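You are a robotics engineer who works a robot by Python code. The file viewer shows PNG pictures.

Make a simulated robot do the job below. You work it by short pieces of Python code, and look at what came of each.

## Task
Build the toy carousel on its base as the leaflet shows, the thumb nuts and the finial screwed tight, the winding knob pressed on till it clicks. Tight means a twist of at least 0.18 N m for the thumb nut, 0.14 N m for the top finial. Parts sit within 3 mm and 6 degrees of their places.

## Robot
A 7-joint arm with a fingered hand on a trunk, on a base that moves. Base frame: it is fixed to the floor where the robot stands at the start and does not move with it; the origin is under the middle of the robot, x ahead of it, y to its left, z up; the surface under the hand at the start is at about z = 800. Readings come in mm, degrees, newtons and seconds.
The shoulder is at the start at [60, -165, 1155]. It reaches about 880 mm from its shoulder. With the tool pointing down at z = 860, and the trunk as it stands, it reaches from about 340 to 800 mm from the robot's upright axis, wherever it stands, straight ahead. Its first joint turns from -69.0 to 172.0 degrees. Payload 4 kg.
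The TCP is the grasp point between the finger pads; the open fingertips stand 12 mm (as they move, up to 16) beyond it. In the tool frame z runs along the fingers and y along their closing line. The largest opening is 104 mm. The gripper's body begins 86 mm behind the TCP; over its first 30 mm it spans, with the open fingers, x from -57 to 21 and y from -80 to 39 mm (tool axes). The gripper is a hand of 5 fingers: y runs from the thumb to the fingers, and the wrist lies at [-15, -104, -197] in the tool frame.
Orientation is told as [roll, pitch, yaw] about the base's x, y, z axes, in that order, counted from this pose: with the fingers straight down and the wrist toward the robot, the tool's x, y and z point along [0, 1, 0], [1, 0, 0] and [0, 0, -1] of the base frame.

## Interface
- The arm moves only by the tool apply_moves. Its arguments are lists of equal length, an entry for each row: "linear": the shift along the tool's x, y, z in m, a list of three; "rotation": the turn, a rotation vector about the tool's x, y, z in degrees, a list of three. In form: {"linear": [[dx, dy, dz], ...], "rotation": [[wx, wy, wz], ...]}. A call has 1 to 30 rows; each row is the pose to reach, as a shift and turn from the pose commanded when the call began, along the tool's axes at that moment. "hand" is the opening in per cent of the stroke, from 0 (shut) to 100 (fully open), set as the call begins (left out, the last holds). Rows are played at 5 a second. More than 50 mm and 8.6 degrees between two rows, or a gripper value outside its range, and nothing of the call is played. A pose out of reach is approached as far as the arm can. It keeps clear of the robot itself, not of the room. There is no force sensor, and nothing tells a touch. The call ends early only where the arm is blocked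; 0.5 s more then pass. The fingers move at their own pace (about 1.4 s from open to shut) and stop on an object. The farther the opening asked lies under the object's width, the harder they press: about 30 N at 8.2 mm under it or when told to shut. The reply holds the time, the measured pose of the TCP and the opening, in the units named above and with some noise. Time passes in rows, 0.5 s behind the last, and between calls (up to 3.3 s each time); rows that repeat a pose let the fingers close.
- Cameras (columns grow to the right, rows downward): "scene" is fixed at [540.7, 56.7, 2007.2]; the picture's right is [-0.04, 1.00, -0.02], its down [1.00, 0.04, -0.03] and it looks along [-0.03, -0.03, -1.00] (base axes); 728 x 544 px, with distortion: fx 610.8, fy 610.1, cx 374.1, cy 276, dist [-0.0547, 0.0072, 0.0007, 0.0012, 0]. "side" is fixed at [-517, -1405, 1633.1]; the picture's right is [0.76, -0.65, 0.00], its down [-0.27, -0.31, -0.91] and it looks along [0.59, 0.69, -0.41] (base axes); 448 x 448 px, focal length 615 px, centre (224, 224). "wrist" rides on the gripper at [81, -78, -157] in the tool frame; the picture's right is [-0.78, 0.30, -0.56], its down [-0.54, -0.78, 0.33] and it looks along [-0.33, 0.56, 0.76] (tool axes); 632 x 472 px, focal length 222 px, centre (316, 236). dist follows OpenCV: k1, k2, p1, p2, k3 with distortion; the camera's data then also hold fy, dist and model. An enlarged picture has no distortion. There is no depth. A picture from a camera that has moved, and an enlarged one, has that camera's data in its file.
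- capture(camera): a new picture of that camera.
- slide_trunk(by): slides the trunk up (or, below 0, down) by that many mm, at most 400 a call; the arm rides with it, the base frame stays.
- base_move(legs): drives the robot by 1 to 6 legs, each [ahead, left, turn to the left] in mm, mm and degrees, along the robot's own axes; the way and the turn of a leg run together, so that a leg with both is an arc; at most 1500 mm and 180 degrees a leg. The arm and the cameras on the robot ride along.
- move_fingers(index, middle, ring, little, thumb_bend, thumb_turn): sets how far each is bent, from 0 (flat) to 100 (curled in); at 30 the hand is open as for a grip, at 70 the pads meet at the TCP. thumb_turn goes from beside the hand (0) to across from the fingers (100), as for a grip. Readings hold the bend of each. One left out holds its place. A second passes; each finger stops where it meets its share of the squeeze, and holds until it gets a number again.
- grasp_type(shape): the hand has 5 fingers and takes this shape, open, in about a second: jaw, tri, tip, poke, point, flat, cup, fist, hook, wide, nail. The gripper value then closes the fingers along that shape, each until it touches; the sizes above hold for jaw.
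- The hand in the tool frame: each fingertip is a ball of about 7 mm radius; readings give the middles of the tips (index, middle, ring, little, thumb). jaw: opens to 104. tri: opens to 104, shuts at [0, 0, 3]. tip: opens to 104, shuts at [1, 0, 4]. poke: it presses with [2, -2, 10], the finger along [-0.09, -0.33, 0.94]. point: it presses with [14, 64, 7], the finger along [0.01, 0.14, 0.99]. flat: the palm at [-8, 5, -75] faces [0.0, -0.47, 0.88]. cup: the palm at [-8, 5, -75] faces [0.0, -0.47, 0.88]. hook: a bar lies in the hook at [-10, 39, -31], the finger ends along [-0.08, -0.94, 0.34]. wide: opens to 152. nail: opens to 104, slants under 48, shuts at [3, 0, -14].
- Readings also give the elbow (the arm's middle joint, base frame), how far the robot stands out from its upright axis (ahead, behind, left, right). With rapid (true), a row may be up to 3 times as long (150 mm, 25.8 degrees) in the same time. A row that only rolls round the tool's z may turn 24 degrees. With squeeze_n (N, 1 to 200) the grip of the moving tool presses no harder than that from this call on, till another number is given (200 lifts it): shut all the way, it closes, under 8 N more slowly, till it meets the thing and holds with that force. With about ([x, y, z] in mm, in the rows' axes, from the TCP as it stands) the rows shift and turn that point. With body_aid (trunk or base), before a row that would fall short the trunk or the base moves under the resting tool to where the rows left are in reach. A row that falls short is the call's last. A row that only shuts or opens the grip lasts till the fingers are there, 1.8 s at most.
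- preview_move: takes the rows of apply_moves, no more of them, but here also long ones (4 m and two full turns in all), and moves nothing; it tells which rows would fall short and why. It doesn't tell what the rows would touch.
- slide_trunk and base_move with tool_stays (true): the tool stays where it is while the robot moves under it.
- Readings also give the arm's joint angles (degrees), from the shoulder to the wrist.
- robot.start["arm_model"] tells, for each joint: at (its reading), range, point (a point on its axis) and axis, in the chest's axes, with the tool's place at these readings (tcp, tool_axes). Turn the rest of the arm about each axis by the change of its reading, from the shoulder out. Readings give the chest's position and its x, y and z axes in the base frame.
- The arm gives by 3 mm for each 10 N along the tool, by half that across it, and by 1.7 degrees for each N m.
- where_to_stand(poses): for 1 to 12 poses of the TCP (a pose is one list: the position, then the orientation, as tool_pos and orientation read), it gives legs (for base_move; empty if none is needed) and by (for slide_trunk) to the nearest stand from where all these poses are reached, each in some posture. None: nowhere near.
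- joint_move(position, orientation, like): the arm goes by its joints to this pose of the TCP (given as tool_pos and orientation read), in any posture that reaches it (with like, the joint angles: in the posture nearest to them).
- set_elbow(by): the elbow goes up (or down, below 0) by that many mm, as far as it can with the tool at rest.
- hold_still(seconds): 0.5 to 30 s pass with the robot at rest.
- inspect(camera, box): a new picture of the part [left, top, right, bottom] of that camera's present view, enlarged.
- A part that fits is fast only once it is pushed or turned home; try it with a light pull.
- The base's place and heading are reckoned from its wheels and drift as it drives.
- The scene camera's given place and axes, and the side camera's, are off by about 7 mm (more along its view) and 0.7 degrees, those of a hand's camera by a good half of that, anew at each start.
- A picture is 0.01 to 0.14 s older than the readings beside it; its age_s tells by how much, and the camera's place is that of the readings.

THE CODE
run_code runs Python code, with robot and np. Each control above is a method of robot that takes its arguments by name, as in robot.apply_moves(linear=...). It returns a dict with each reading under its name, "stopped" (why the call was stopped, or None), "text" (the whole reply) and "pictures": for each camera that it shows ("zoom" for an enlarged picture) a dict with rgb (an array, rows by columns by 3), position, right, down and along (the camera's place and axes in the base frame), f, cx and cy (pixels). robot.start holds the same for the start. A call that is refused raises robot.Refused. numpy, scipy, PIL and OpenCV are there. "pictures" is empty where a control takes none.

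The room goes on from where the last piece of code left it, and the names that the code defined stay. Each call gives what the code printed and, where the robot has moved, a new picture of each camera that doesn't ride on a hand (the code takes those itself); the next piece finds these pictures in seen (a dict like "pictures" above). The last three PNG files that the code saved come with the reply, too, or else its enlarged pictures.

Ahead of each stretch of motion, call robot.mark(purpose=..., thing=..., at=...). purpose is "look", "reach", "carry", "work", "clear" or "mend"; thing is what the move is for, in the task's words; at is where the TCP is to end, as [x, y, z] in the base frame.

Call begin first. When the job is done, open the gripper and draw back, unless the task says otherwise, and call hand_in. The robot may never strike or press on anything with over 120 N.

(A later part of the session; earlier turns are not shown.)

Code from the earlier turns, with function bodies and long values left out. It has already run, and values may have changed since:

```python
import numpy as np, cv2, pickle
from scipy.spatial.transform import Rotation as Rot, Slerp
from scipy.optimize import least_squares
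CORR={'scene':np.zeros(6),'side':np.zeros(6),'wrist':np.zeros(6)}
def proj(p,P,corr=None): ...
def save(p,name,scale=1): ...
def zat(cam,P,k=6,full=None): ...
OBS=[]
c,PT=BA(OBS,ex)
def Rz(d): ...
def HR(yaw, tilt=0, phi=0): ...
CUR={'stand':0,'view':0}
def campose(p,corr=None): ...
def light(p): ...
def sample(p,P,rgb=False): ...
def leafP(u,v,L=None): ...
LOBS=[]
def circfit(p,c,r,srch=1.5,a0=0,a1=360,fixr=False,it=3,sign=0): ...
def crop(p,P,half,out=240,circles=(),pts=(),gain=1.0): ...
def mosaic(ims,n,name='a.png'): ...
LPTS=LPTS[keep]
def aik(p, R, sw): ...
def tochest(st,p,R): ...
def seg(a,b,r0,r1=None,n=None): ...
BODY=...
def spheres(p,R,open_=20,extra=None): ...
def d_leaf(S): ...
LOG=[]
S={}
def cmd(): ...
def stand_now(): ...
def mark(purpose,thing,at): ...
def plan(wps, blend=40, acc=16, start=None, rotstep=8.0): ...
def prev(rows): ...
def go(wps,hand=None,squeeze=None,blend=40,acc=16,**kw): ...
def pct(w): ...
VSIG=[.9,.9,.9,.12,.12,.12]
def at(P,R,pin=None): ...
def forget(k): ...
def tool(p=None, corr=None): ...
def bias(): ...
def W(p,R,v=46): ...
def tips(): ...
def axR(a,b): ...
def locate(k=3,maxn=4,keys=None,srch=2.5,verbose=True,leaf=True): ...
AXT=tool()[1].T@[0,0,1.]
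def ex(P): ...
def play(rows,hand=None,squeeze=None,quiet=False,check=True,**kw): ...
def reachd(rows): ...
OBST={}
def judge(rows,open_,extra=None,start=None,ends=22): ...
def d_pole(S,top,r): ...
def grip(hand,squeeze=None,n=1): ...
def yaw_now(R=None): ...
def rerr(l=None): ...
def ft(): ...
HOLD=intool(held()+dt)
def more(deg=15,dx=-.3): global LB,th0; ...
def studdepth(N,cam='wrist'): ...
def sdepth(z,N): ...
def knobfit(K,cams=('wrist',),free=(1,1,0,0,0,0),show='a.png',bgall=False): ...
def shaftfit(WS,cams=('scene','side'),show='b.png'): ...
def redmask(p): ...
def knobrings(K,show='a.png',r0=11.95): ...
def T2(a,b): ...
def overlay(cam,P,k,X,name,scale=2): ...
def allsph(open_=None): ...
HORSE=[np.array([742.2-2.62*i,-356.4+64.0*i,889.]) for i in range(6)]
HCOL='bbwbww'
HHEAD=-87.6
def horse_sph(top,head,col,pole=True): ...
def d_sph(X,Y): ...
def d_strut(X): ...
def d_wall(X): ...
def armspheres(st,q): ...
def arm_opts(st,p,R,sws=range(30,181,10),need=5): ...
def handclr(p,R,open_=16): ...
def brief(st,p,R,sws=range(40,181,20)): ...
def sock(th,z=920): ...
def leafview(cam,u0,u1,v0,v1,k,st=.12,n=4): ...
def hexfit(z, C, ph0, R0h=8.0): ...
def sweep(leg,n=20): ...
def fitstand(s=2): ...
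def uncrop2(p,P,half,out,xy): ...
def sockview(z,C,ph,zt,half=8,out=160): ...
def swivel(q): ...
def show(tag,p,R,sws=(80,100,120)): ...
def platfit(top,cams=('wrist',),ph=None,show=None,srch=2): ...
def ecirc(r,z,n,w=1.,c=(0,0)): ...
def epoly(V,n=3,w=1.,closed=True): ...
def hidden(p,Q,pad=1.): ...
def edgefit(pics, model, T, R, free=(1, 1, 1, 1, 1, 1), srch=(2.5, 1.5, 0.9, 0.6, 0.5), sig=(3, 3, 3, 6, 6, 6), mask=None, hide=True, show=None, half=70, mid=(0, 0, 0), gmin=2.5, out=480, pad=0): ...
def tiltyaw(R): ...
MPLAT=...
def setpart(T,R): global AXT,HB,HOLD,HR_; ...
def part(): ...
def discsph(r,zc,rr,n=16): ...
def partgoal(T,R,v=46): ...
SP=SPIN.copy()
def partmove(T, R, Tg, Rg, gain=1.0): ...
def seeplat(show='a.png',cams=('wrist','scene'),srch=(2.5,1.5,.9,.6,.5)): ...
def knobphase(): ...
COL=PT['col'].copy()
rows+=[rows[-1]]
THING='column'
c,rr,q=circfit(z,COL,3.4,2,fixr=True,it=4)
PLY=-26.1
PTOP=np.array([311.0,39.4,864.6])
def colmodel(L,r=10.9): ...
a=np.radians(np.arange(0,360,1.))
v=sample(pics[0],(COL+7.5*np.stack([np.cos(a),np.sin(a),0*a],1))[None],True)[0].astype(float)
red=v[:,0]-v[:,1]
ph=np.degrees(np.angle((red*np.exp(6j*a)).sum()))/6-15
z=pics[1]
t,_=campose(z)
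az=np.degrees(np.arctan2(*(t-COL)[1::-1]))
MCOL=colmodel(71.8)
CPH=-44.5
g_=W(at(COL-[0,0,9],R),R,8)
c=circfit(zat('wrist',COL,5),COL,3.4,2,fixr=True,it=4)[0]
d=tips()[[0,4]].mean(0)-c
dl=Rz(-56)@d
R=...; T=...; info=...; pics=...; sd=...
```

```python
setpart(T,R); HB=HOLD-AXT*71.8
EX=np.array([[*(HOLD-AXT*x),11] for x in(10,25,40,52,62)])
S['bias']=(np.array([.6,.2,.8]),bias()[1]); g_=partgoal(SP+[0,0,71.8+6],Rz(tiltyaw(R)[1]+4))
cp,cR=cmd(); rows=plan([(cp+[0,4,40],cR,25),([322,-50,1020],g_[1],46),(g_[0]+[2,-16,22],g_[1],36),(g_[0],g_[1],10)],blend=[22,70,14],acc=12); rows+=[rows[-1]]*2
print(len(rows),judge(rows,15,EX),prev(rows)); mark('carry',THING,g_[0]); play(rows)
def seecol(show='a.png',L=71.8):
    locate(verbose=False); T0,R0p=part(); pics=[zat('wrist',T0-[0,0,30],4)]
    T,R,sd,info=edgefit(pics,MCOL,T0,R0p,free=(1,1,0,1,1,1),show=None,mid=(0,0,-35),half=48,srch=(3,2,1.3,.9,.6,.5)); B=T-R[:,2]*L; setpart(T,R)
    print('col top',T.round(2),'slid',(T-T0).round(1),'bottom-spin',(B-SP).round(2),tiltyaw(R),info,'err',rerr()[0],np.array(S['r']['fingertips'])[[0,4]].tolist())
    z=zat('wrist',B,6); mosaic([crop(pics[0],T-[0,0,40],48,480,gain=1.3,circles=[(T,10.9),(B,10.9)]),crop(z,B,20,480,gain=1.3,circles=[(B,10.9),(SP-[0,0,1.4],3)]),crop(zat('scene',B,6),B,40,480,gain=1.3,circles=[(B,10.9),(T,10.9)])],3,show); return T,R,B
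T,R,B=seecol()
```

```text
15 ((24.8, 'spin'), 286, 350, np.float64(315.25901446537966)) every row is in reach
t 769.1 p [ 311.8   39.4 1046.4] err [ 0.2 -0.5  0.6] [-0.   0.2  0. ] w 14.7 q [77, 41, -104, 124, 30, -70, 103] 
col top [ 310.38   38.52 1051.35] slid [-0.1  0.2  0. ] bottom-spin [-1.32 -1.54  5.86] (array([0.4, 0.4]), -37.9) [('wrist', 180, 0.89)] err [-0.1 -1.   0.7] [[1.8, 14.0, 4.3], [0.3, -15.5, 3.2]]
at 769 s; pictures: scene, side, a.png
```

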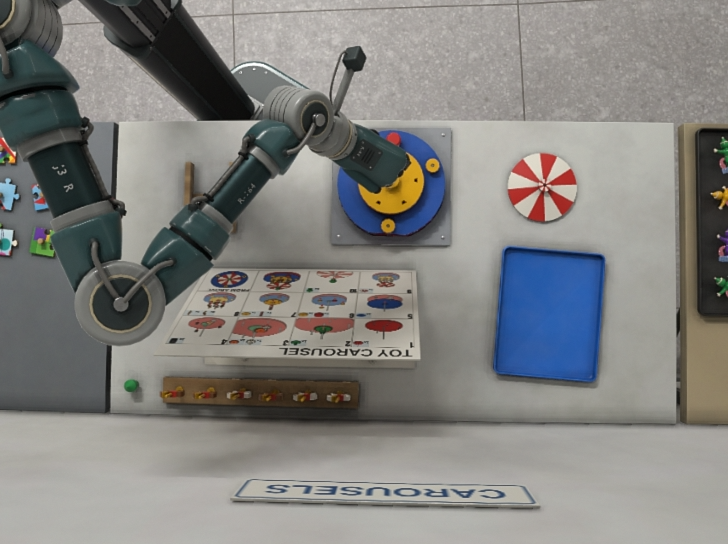

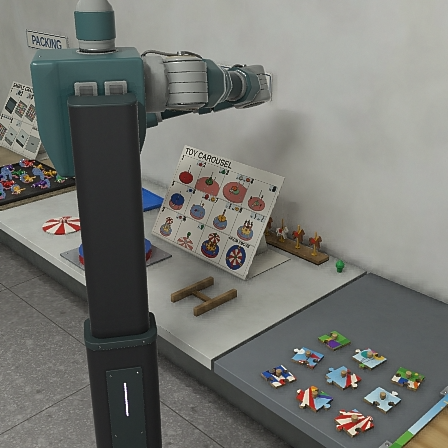

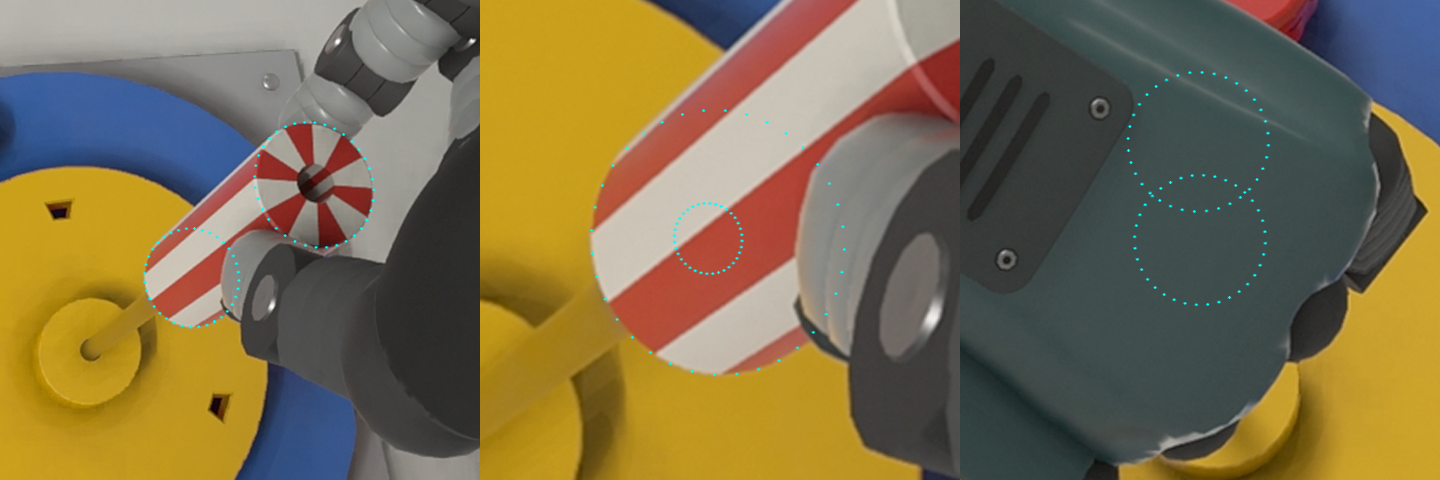

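```python
open('lib31.py','w').write('''
def platmark(verbose=True,k=3.2,yawfree=False):
    # ties this view of the hand camera to the seated platform
    global PLY
    v=CUR['view']; z=zat('wrist',PTOP-[0,0,12],k); T,R,sd,info=edgefit([z],MPLAT,PTOP,Rz(PLY),free=(1,1,0,0,0,1),srch=(2.5,1.5,.9,.6,.5),mask=S.get('pmask'))
    y=tiltyaw(R)[1]
    if verbose: print('  platform seen at',(T-PTOP).round(2)[:2],'yaw',y,info,sd[[0,1,5]])
    if info[0][1]<40 or info[0][2]<.55: return False
    OBS[:]=[o for o in OBS if not(o[0].startswith('pl_') and o[1].get('view')==v)]
    for j,d in enumerate(([0,0,0],[25,0,-12],[-12,22,-12],[-12,-22,-12])):
        n='pl_%d_%d'%(v,j); PT[n]=PTOP+d; OBS.append((n,light(z),proj(z,T+d),.7))
    if yawfree: PLY=y
    resolve(); return True
def resolve():
    v=CUR['view']; L=[l for l in LOBS if l[0]['cam']=='wrist' and l[0]['view']==v]; O=[o for o in OBS if o[1]['cam']=='wrist' and o[1].get('view')==v and o[0] in PT]
    def res(x):
        c=dict(CORR); c[('view',v)]=x
        return np.concatenate([x/VSIG]+[(proj(p,leafP(LPTS[i,0],LPTS[i,1]),c)-uv).ravel()/.7 for p,i,uv in L]+[(proj(o[1],PT[o[0]],c)-o[2])/max(o[3],.7) for o in O])
    CORR[('view',v)]=least_squares(res,CORR.get(('view',v),np.zeros(6)),loss='soft_l1').x; LOG[-1]['true']=tool()
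''')
exec(open('lib31.py').read())
platmark(); platmark(); T,R=part(); B=T-R[:,2]*71.8; print((B-SP).round(2),tiltyaw(R),CORR[('view',CUR['view'])].round(2))
```

```text
platform seen at [-0.12 -0.06] yaw -26.0 [('wrist', 216, 0.74)] [0.04 0.04 0.1 ]
  platform seen at [-0.05  0.  ] yaw -26.1 [('wrist', 216, 0.72)] [0.04 0.04 0.09]
[-1.24 -1.46  5.83] (array([0.4, 0.5]), -37.9) [-0.13  0.44  0.2  -0.01  0.    0.02]
at 769 s; pictures: 4334_zoom.png, 4336_zoom.png
```

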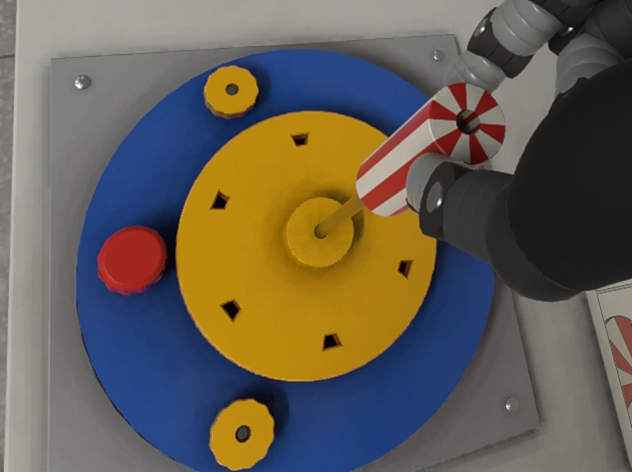

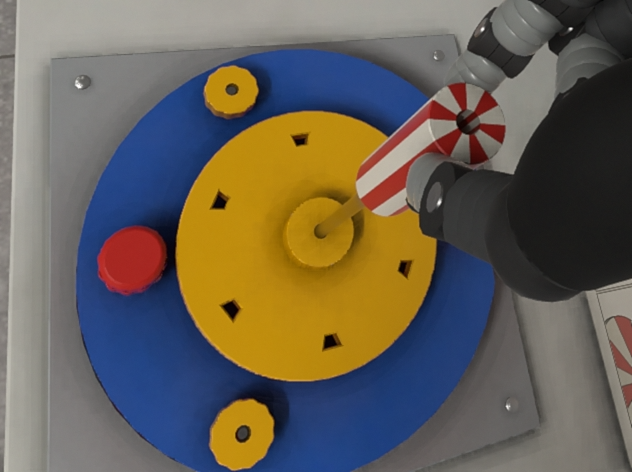

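```python
def seecol(show='a.png',L=71.8):
    locate(verbose=False); platmark(False); T0,R0p=part(); pics=[zat('wrist',T0-[0,0,30],4)]
    T,R,sd,info=edgefit(pics,MCOL,T0,R0p,free=(1,1,0,1,1,1),show=None,mid=(0,0,-35),half=48,srch=(3,2,1.3,.9,.6,.5)); B=T-R[:,2]*L; setpart(T,R)
    print('col top',T.round(2),'slid',(T-T0).round(1),'bottom-spin',(B-SP).round(2),tiltyaw(R),info,'err',rerr()[0],np.array(S['r']['fingertips'])[[0,4]].tolist())
    mosaic([crop(pics[0],T-[0,0,40],48,480,gain=1.3,circles=[(T,10.9),(B,10.9)])],1,show); return T,R,B
def step(d,v=3,R=None,purpose=None):
    cp,cR=cmd(); p=cp+d
    if purpose: mark(purpose,THING,p)
    go([(p,cR if R is None else R,v)],acc=max(2,v*.6),quiet=True)
e=B-SP; step(np.r_[-e[:2]*.6,-4.2],2,purpose='carry'); T,R,B=seecol(); e=B-SP
if np.linalg.norm(e[:2])<1.1:
    step(np.r_[-e[:2]*.4,-9],3,purpose='carry'); T,R,B=seecol()
```

```text
col top [ 311.32   39.74 1048.23] slid [-0.6  0.2  0. ] bottom-spin [-1.35 -0.48  2.76] (array([1.2, 0.6]), -41.6) [('wrist', 170, 0.9)] err [ 0.7 -0.9  1.7] [[1.8, 14.0, 4.3], [2.0, -15.9, 3.1]]
at 770 s; pictures: scene, side, a.png
```

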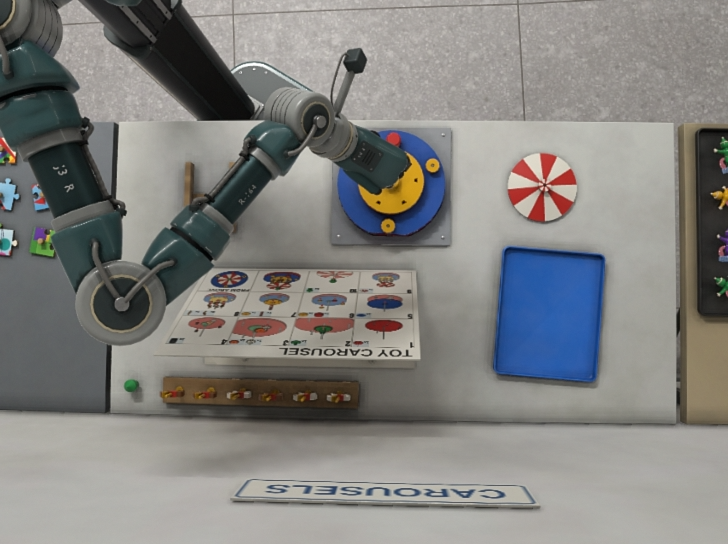

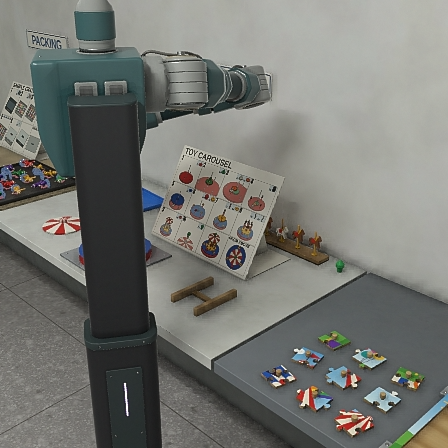

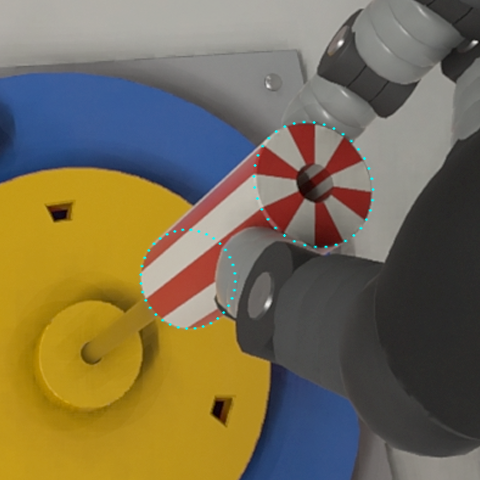

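```python
p,Rg=partmove(T,R,np.r_[SP[:2],T[2]-1.5],axR(-.15,.3)@Rz(tiltyaw(R)[1]),gain=.3); go([(p,Rg,2)],acc=2,quiet=True); T,R,B=seecol(); e=B-SP
if np.linalg.norm(e[:2])<1.1:
    step(np.r_[-e[:2]*.4,-9],3,purpose='carry'); T,R,B=seecol()
```

```text
col top [ 310.5    40.07 1046.22] slid [0.3 0.3 0. ] bottom-spin [-2.23 -0.23  0.76] (array([1.3, 0.6]), -42.1) [('wrist', 168, 0.92)] err [-0.3 -0.8  1.2] [[1.3, 12.9, 4.2], [1.8, -14.7, 2.9]]
at 771 s; pictures: scene, side, a.png
```

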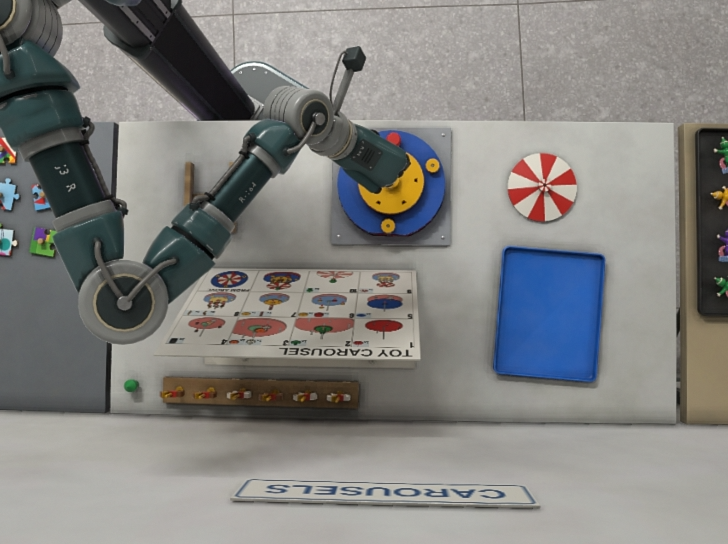

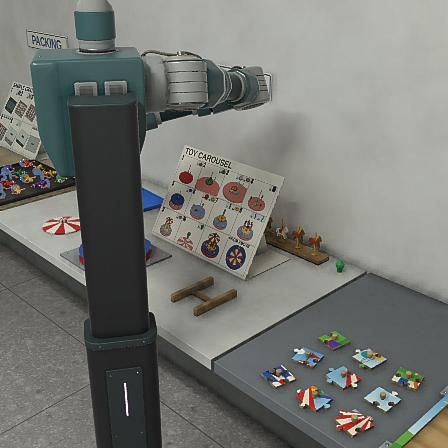

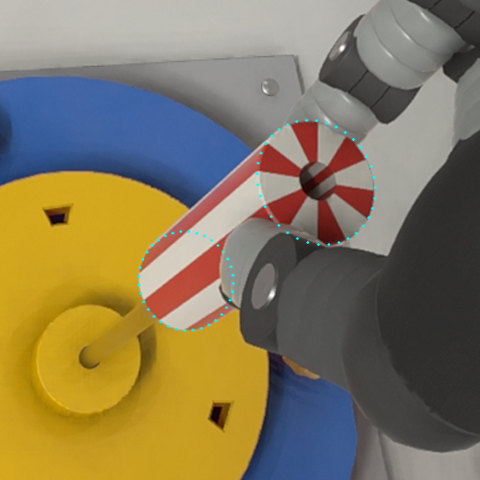

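```python
e=B-SP; step(np.r_[-e[:2]*.7,.3],2); T,R,B=seecol(); e=B-SP
if np.linalg.norm(e[:2])<1.1:
    step(np.r_[-e[:2]*.4,-9],3,purpose='carry'); T,R,B=seecol()
```

```text
col top [ 313.22   41.36 1047.07] slid [ 0.2 -0.   0. ] bottom-spin [0.95 0.45 1.6 ] (array([0.9, 1.1]), -41.4) [('wrist', 168, 0.92)] err [0.6 0.3 1.8] [[1.3, 12.9, 4.2], [1.8, -14.7, 2.9]]
col top [ 312.26   38.97 1036.27] slid [ 0.1 -0.8  0. ] bottom-spin [-0.25 -0.18 -9.21] (array([ 1.1, -0.3]), -35.2) [('wrist', 178, 0.89)] err [-0.1 -1.1 -0. ] [[1.5, 10.8, 3.6], [-1.1, -13.1, 2.4]]
at 773 s; pictures: scene, side, a.png
```

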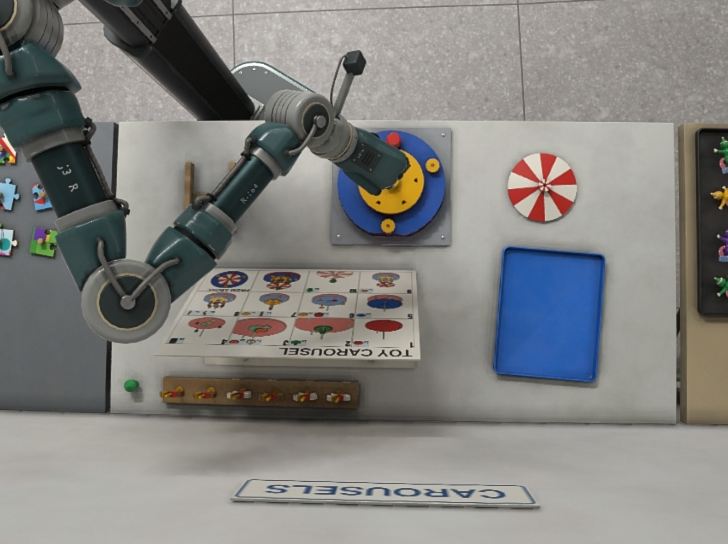

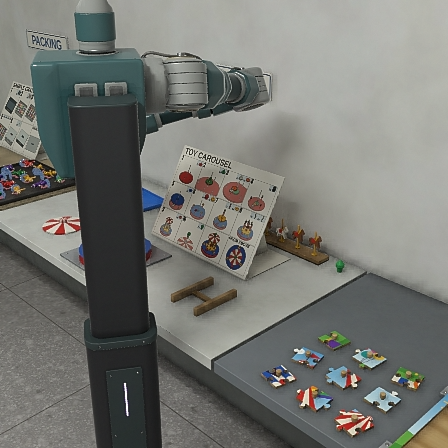

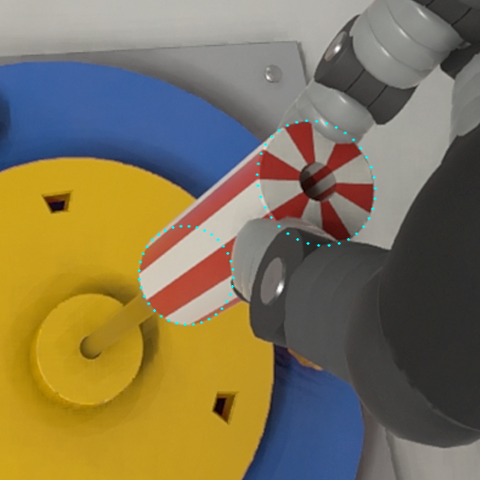

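```python
cp,cR=cmd(); p1=cp+[-.7,.2,-18]; p2=cp+[-.7,.1,-(T[2]-936.0)-1]; X=spheres(p2,cR,12); print('spindle clearance',d_pole(X,SP,3).round(1))
mark('carry',THING,p2); go([(p1,cR,8),(p2+[0,0,8],cR,15),(p2,cR,4)],acc=5,blend=5); T,R,B=seecol()
Tn,Rn,sd,info=edgefit([zat('wrist',T-[0,0,30],4)],MCOL,T,R); print(Tn.round(1),tiltyaw(Rn),sd)
```

```text
spindle clearance -0.1
t 775.2 p [313.6  42.6 930.7] err [0.7 1.8 0.5] [ 0.   0.1 -0.1] w 12.4 q [65, 36, -110, 110, 14, -62, 109] 
col top [310.63  40.49 936.03] slid [-0.5  0.4  0. ] bottom-spin [   3.38    3.07 -109.32] (array([-3.1, -1.7]), -33.5) [('wrist', 130, 0.73)] err [-0.6 -0.   1. ] [[0.8, 10.8, 4.2], [1.7, -13.4, 2.1]]
[307.5  38.1 942.3] (array([-4.1, -2.5]), -35.3) [0.38 0.27 0.81 0.13 0.13 0.38]
at 775 s; pictures: scene, side, a.png
```

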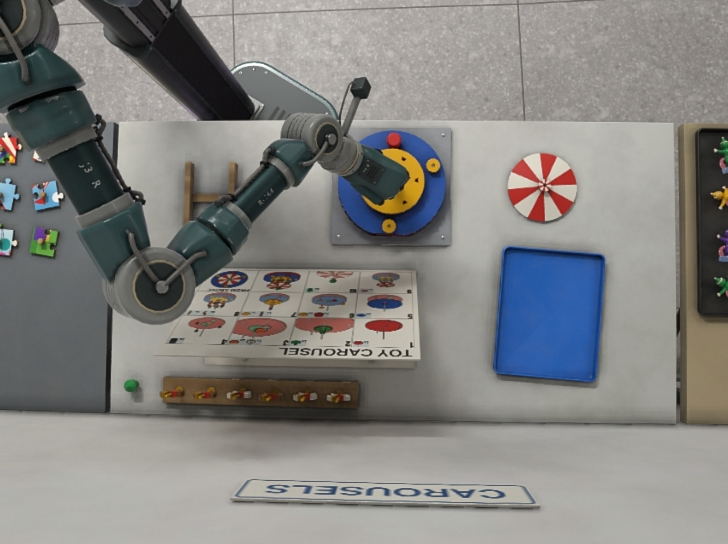

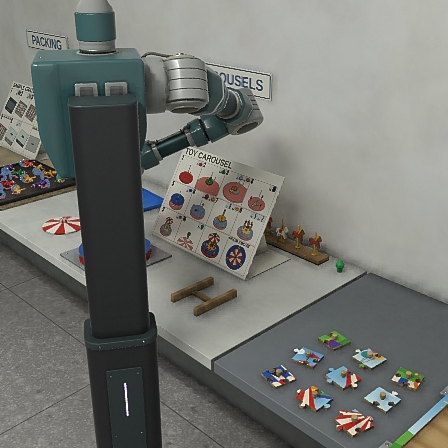

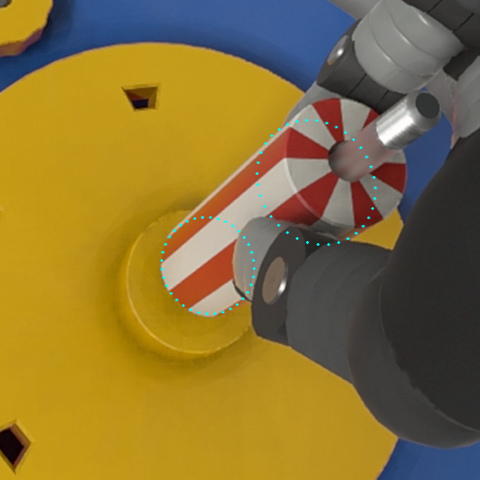

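```python
z=zat('wrist',np.r_[SP[:2],920],3.5); out=[]
for z0 in(940,944,948,952):
    a=np.radians(np.arange(0,360,1.)); Q=np.r_[SP[:2],z0]; v=sample(z,(Q+7.5*np.stack([np.cos(a),np.sin(a),0*a],1))[None],True)[0].astype(float); red=v[:,0]-v[:,1]; ph=np.degrees(np.angle((red*np.exp(6j*a)).sum()))/6-15
    T,R,sd,info=edgefit([z],MCOL,Q,Rz(ph),free=(1,1,1,0,0,1),sig=(.3,.3,5,1,1,10)); print(z0,T.round(1),tiltyaw(R),info)
save(crop(z,np.r_[SP[:2],915],55,900,gain=1.3,circles=[(PTOP,16),(PTOP,10.9),(np.r_[SP[:2],936.6],10.9),(SP-[0,0,1.4],3)]),'a.png')
save(crop(zat('side',np.r_[SP[:2],915],4),np.r_[SP[:2],915],120,700),'b.png'); print(S['r']['fingertips'],tips()[[0,4]].round(1))
```

```text
940 [313.9  42.7 936.7] (array([0., 0.]), -2.0) [('wrist', 139, 0.6)]
944 [311.   40.3 947.4] (array([0., 0.]), -35.2) [('wrist', 177, 0.85)]
948 [311.   40.3 947.5] (array([0., 0.]), -35.2) [('wrist', 176, 0.84)]
952 [311.   40.3 947.4] (array([0., 0.]), -35.3) [('wrist', 174, 0.87)]
[[0.8, 10.8, 4.2], [-8.3, -3.2, -58.9], [-25.6, -3.6, -65.1], [-35.9, -5.2, -70.6], [1.7, -13.4, 2.1]] [[316.3  51.  927.3]
 [303.9  30.2 929.3]]
at 775 s; pictures: a.png, b.png
```

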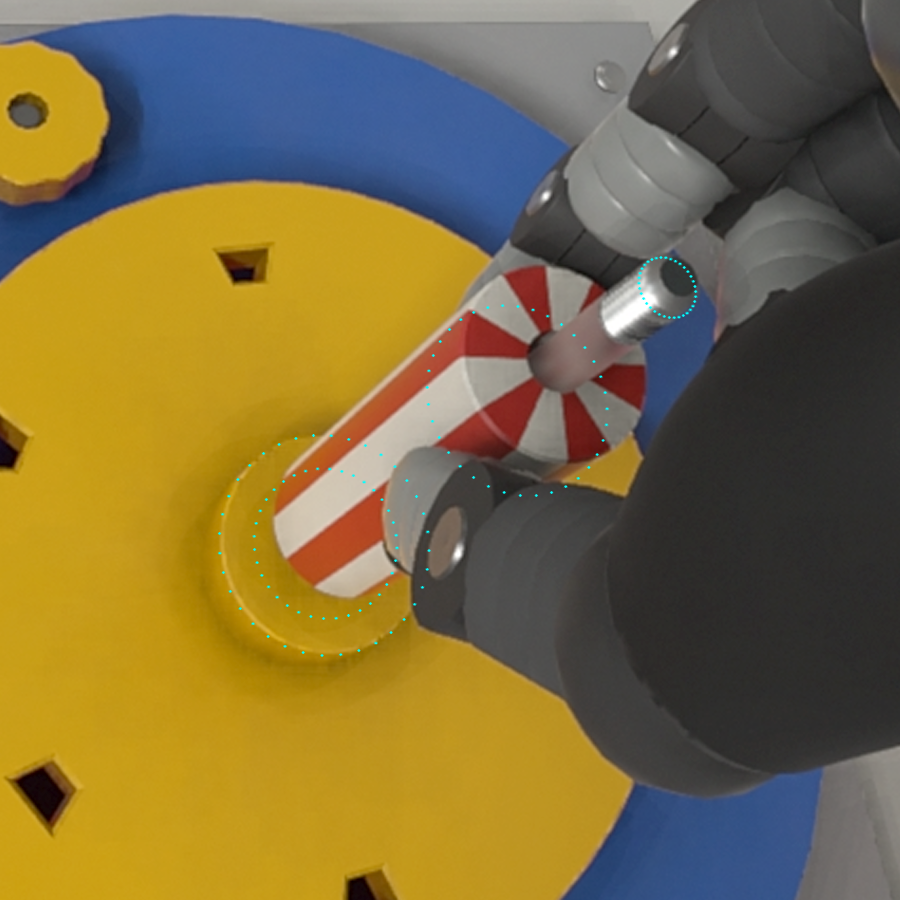

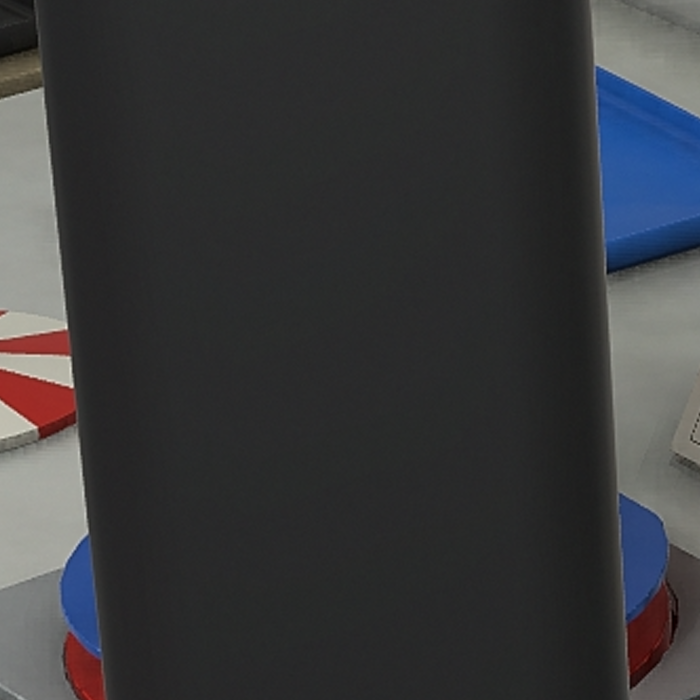

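```python
def colz(z0):
    z=zat('wrist',np.r_[SP[:2],915],3.5); a=np.radians(np.arange(0,360,1.)); Q=np.r_[SP[:2],z0]; v=sample(z,(Q+7.5*np.stack([np.cos(a),np.sin(a),0*a],1))[None],True)[0].astype(float); red=v[:,0]-v[:,1]; ph=np.degrees(np.angle((red*np.exp(6j*a)).sum()))/6-15
    T,R,sd,info=edgefit([z],MCOL,Q,Rz(ph),free=(1,1,1,0,0,1),sig=(.3,.3,5,1,1,10)); print('column top',T.round(1),tiltyaw(R)[1],info); save(crop(z,np.r_[SP[:2],910],55,600,gain=1.3,circles=[(PTOP,10.9),(T,10.9)]),'a.png'); return T
step(np.array([.3,-.7,-12.]),4,purpose='carry'); locate(verbose=False); platmark(); T=colz(938); print(ft(),rerr()[0])
if T[2]<939.5:
    mark('clear',THING,cmd()[0]); grip(pct(38)); locate(verbose=False); platmark(); T=colz(937); print(S['r']['fingertips'])
```

```text
platform seen at [-0.31  1.48] yaw -25.8 [('wrist', 171, 0.76)] [0.04 0.03 0.09]
column top [310.8  39.5 936.9] -35.4 [('wrist', 176, 0.85)]
[[0.8, 10.8, 4.2], [-8.3, -3.2, -58.9], [1.7, -13.4, 2.1]] [-0.9 -0.6  2.1]
t 777.8 p [312.8  40.5 919.5] err [-0.4  0.3  1.3] [ 0.2  0.2 -0.1] w 37.7 q [64, 36, -110, 109, 12, -61, 109] 
  platform seen at [0.21 1.58] yaw -25.8 [('wrist', 170, 0.81)] [0.04 0.04 0.09]
column top [310.9  39.3 936.8] -35.7 [('wrist', 185, 0.87)]
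[[0.9, 26.1, 3.4], [-8.5, -4.7, -48.2], [-25.2, -7.4, -56.1], [-35.6, -9.5, -63.1], [-0.3, -27.2, 3.3]]
at 778 s; pictures: scene, side, a.png
```

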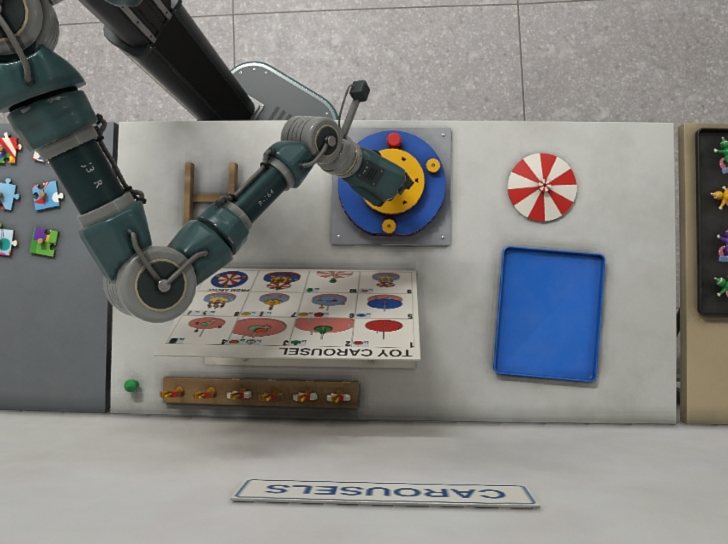

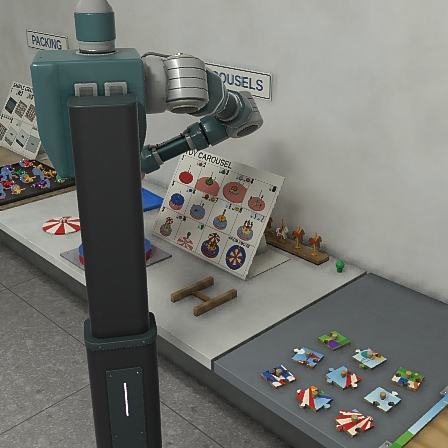

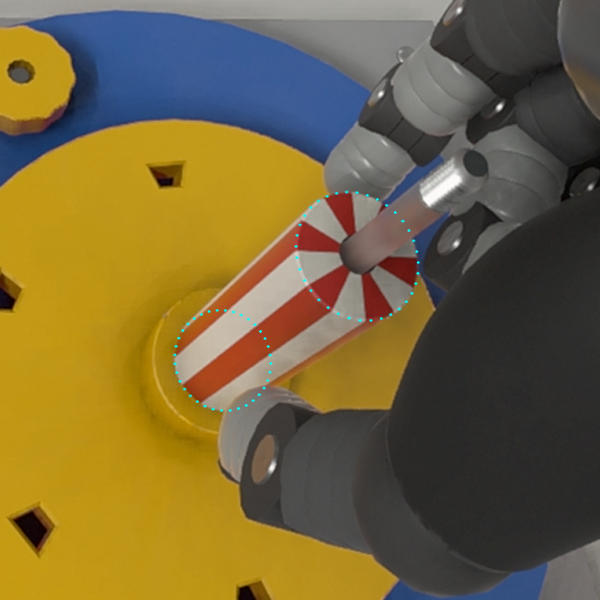

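```python
BODY=np.vstack([BODY,np.array(seg([10,24,-75],[0,-36,-116],14,19)+seg([-10,26,-76],[-15,-36,-118],14,20)+seg([-28,24,-77],[-30,-36,-116],14,19))])
CURL=np.array(sum([seg([x,26,-66+dz],[x,26,-25+dz],10)+seg([x,26,-25+dz],[x+1,-2,-28+dz],10,8)+seg([x+1,-2,-28+dz],[x+2,-5,-50+dz],8,7) for x,dz in((-10,0),(-28,-4),(-44,-12))],[]))
RACK={i:horse_sph(HORSE[i],HHEAD,HCOL[i]) for i in range(6)}; PLACED={}
for k in('dhub','green'): OBST.pop(k,None)
OBST.update(col=(np.r_[SP[:2],936.8],11),fin=(np.array([740,-456,837.]),13),rack=(np.array([742,-356,816.]),40))
def obst_d(X,skip=()):
    d={k:d_pole(X,np.asarray(P),r) for k,(P,r) in OBST.items() if k not in skip}; d['leaf']=d_leaf(X); d['wall']=d_wall(X); d['table']=(X[:,2]-X[:,3]).min()-802
    if X[:,0].max()>540: d['strut']=d_strut(X)
    for nm,Dd in(('h',RACK),('p',PLACED)):
        for i,Y in Dd.items():
            if (nm,i) in skip: continue
            m=np.linalg.norm(X[:,:3]-Y[:,:3].mean(0),axis=1)<130
            if m.any(): d[nm+str(i)]=d_sph(X[m],Y)
    return d
def armat(p,R,sw): 
    s=aik(*tochest(stand_now(),p,R),sw); return None if not s else armspheres(stand_now(),s[0])
def profile(rows,open_,extra=None,sws=(95,125),skip=(),start=None):
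    o=[]
    for p,R in rows:
        d=obst_d(spheres(p,R,open_,extra),skip); k=min(d,key=d.get); a=[armat(p,R,sw) for sw in sws]
        o.append('%s%d/%s'%(k,d[k],','.join('x' if X is None else '%d'%min(d_leaf(X),d_wall(X),99) for X in a)))
    return ' '.join(o)
def gettrue(rows): return rows
ORI={0:(146,-48,3),1:(146,-48,3),2:(135,-38,3),3:(145,-46,4),4:(136,-36,4),5:(138,-33,6)}
i=0; R=HR(*ORI[i]); S['bias']=(np.array([-.5,-.3,1.5]),np.eye(3)); g_=W(at(HORSE[i]+[0,0,16],R),R)
cp,cR=cmd(); x0=Rz(yaw_now())@[0,1,0]; sl=Slerp([0,1],Rot.from_matrix([cR,R])); M=lambda s:sl(s).as_matrix()
rows=plan([(cp+[0,0,14]-x0*34,cR,22),(cp+[0,0,30]-x0*75+[0,-30,0],M(.08),46),([440,-410,935],M(.7),46),([690,-385,945],R,46),(g_[0]+[-4,0,22],R,30),(g_[0],R,12)],blend=[16,40,120,30,12],acc=14); rows+=[rows[-1]]*2
print(len(rows),reachd(rows),profile(rows,30)); print(prev(rows))
```

```text
24 (300, 607) col4/99,99 col17/99,99 col34/99,99 col64/99,99 spin95/99,99 deck115/99,99 stand118/99,99 stand105/99,99 stand102/99,99 stand101/99,99 stand100/99,99 leaf101/99,99 leaf89/99,99 leaf68/99,99 leaf51/99,99 leaf41/99,99 leaf45/99,96 leaf57/66,62 h040/40,36 h031/24,21 h023/20,16 h016/18,15 h016/18,15 h016/18,15
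every row is in reach
at 778 s; pictures: scene, side
```

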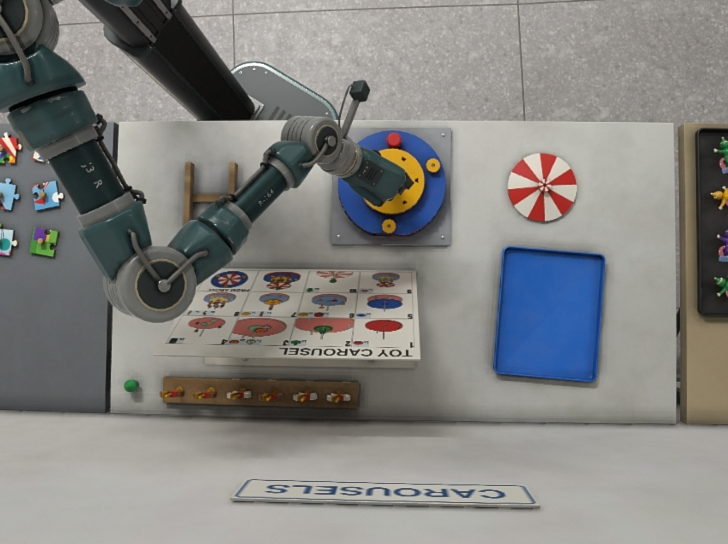

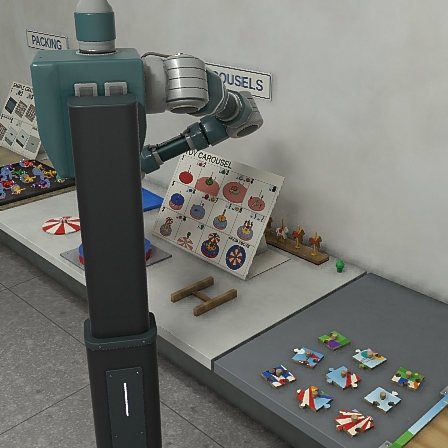

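```python
ORI[0]=ORI[1]=(144,-48,3); R=HR(*ORI[0]); sl=Slerp([0,1],Rot.from_matrix([cR,R]))
rows=plan([(cp+[0,0,14]-x0*34,cR,22),(cp+[0,0,30]-x0*75+[0,-30,0],M(.08),46),([440,-415,935],M(.7),46),([695,-378,928],R,46)],blend=[16,40,120],acc=14)
THING='horse'; mark('reach',THING,rows[-1][0]); play(rows[:3],quiet=True); play(rows[3:],hand=pct(20)); locate(); print(S['r']['elbow'],S['r']['fingertips'])
X=allsph(); print({k:round(v) for k,v in obst_d(X).items() if v<90}); tp,tR=tool(); overlay('side',tp+tR@[0,-40,-90],3.3,X,'b.png',2.2); overlay('scene',tp+tR@[0,-40,-90],4,X,'c.png',1.4); save(S['w'],'a.png',1.5)
```

```text
t 782.5 p [ 693.8 -381.8  927.4] err [-1.1 -3.8 -0.6] [-0.2  0.1 -0.3] w 17.9 q [31, 91, -107, 73, -142, -58, 144] 
loc n 0 0 rms 0.00 sd [0.9 0.9 0.9] true-cmd [-0.  -3.8  1.2] [-0.2  0.  -0.2] true-cam [0. 0. 0.] true-read [ 1.2 -0.1  1.8]
[550.9, -541.9, 1365.6] [[0.9, 17.7, 4.1], [-8.8, -4.4, -46.8], [-25.1, -6.7, -54.9], [-36.8, -8.4, -61.8], [-0.2, -18.1, 2.6]]
{'leaf': 61, 'wall': 71, 'h0': 52, 'h1': 88}
at 782 s; pictures: scene, side, b.png, c.png, a.png
```

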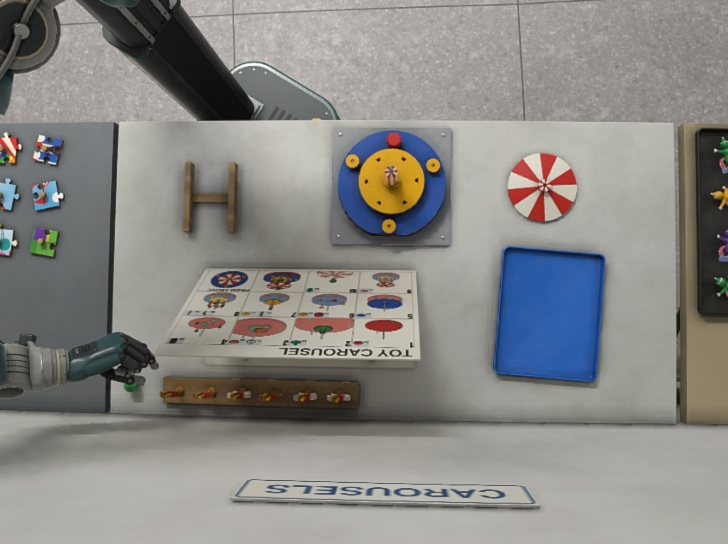

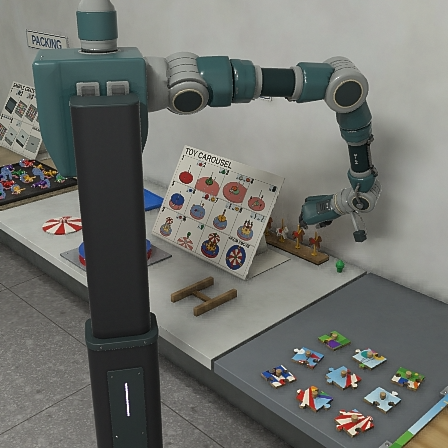

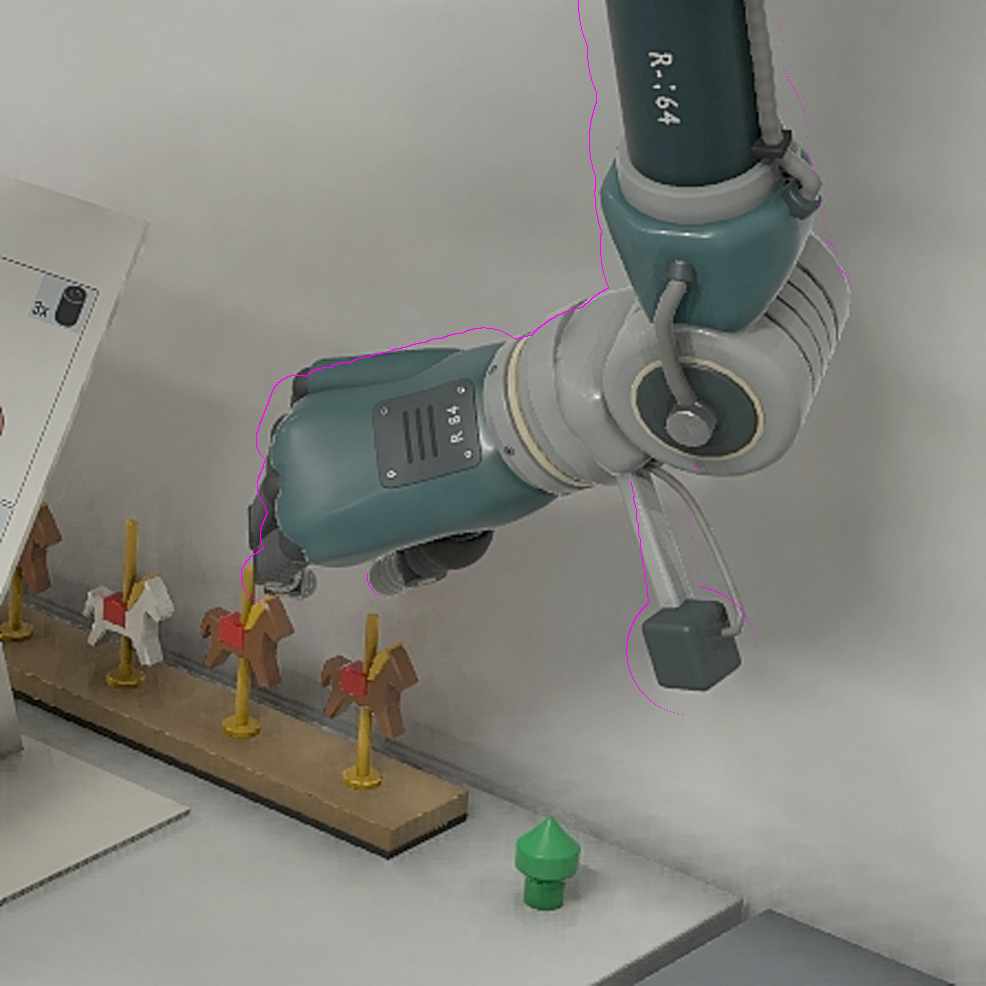

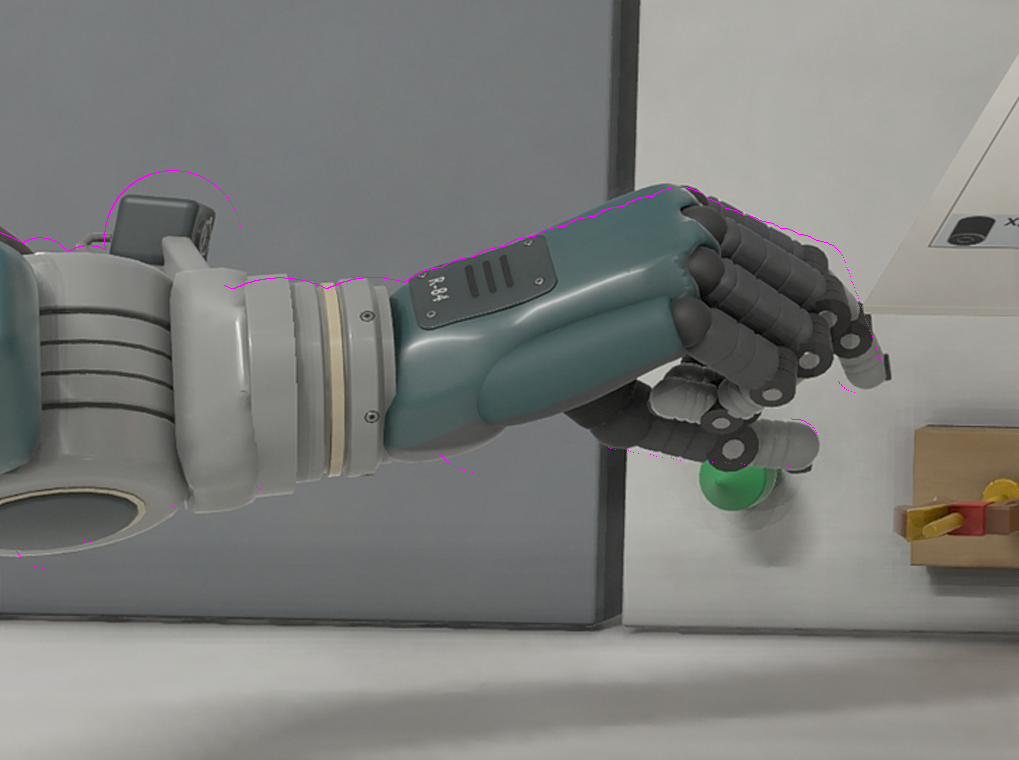

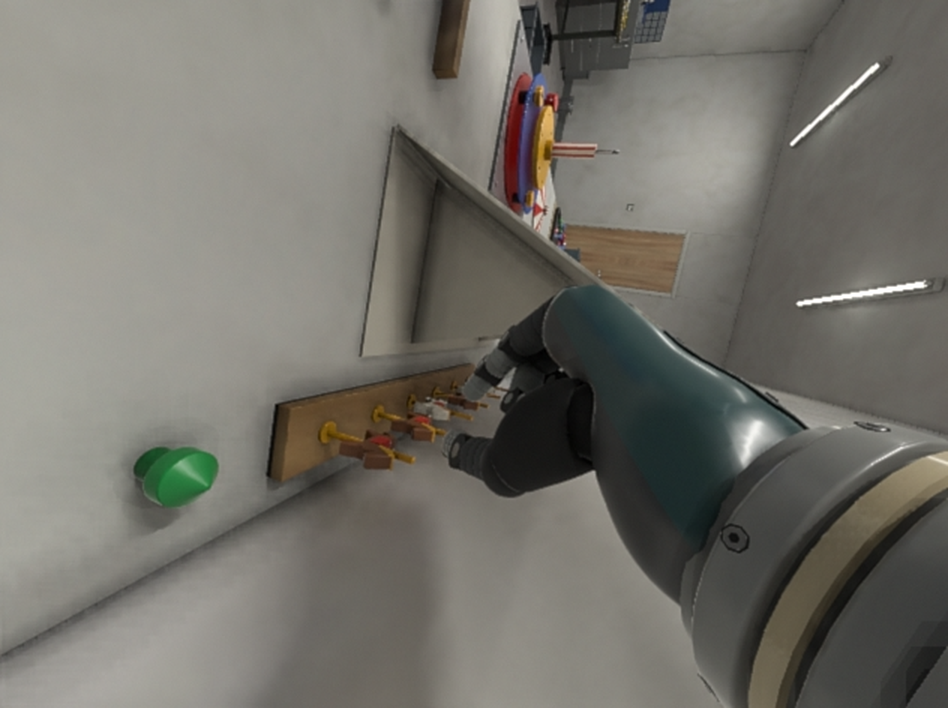

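```python
def planeview(z,top,head,Y,st=.1,x=(-30,30),zz=(-80,4)):
    A,Z=np.meshgrid(np.arange(*x,st),np.arange(zz[1],zz[0],-st)); Q=np.stack([A,0*A+Y,Z],-1)@Rz(head).T+top; im=sample(z,Q,True); im=(255*(im/255.)**(1/1.5)).astype(np.uint8)
    for a in range(x[0],x[1],10):
        c=int((a-x[0])/st); im[::4,c]=(0,255,255)
    for h in range(0,zz[0],-10):
        r=int((zz[1]-h)/st); im[r,::4]=(0,255,255)
    return im
zA=zat('side',HORSE[1]-[0,0,35],6); mosaic([planeview(zA,HORSE[0],HHEAD,-5.5),planeview(zA,HORSE[2],HHEAD,-5.5)],2,'a.png')
zW=zat('wrist',HORSE[0]-[0,0,35],4); save(crop(zW,HORSE[0]-[0,0,35],55,900,gain=1.4,circles=[(HORSE[0],2.5),(HORSE[0]-[0,0,70.7],7.4),(HORSE[1],2.5),(HORSE[1]-[0,0,70.7],7.4)]),'b.png')
print(robot.preview_move(linear=[[0,0,0.01]],rotation=[[0,0,0]]))
```

```text
{'stopped': None, 'text': 'every row is in reach\nfingertips at the last pose, as now bent (base frame): [[684.0, -344.0, 918.0], [681.0, -381.0, 960.0], [686.0, -379.0, 977.0], [688.0, -377.0, 990.0], [712.0, -365.0, 920.0]]', 'every row is in reach': '', 'fingertips at the last pose, as now bent (base frame)': [[684.0, -344.0, 918.0], [681.0, -381.0, 960.0], [686.0, -379.0, 977.0], [688.0, -377.0, 990.0], [712.0, -365.0, 920.0]], 'pictures': {}}
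at 782 s; pictures: scene, side, a.png, b.png
```

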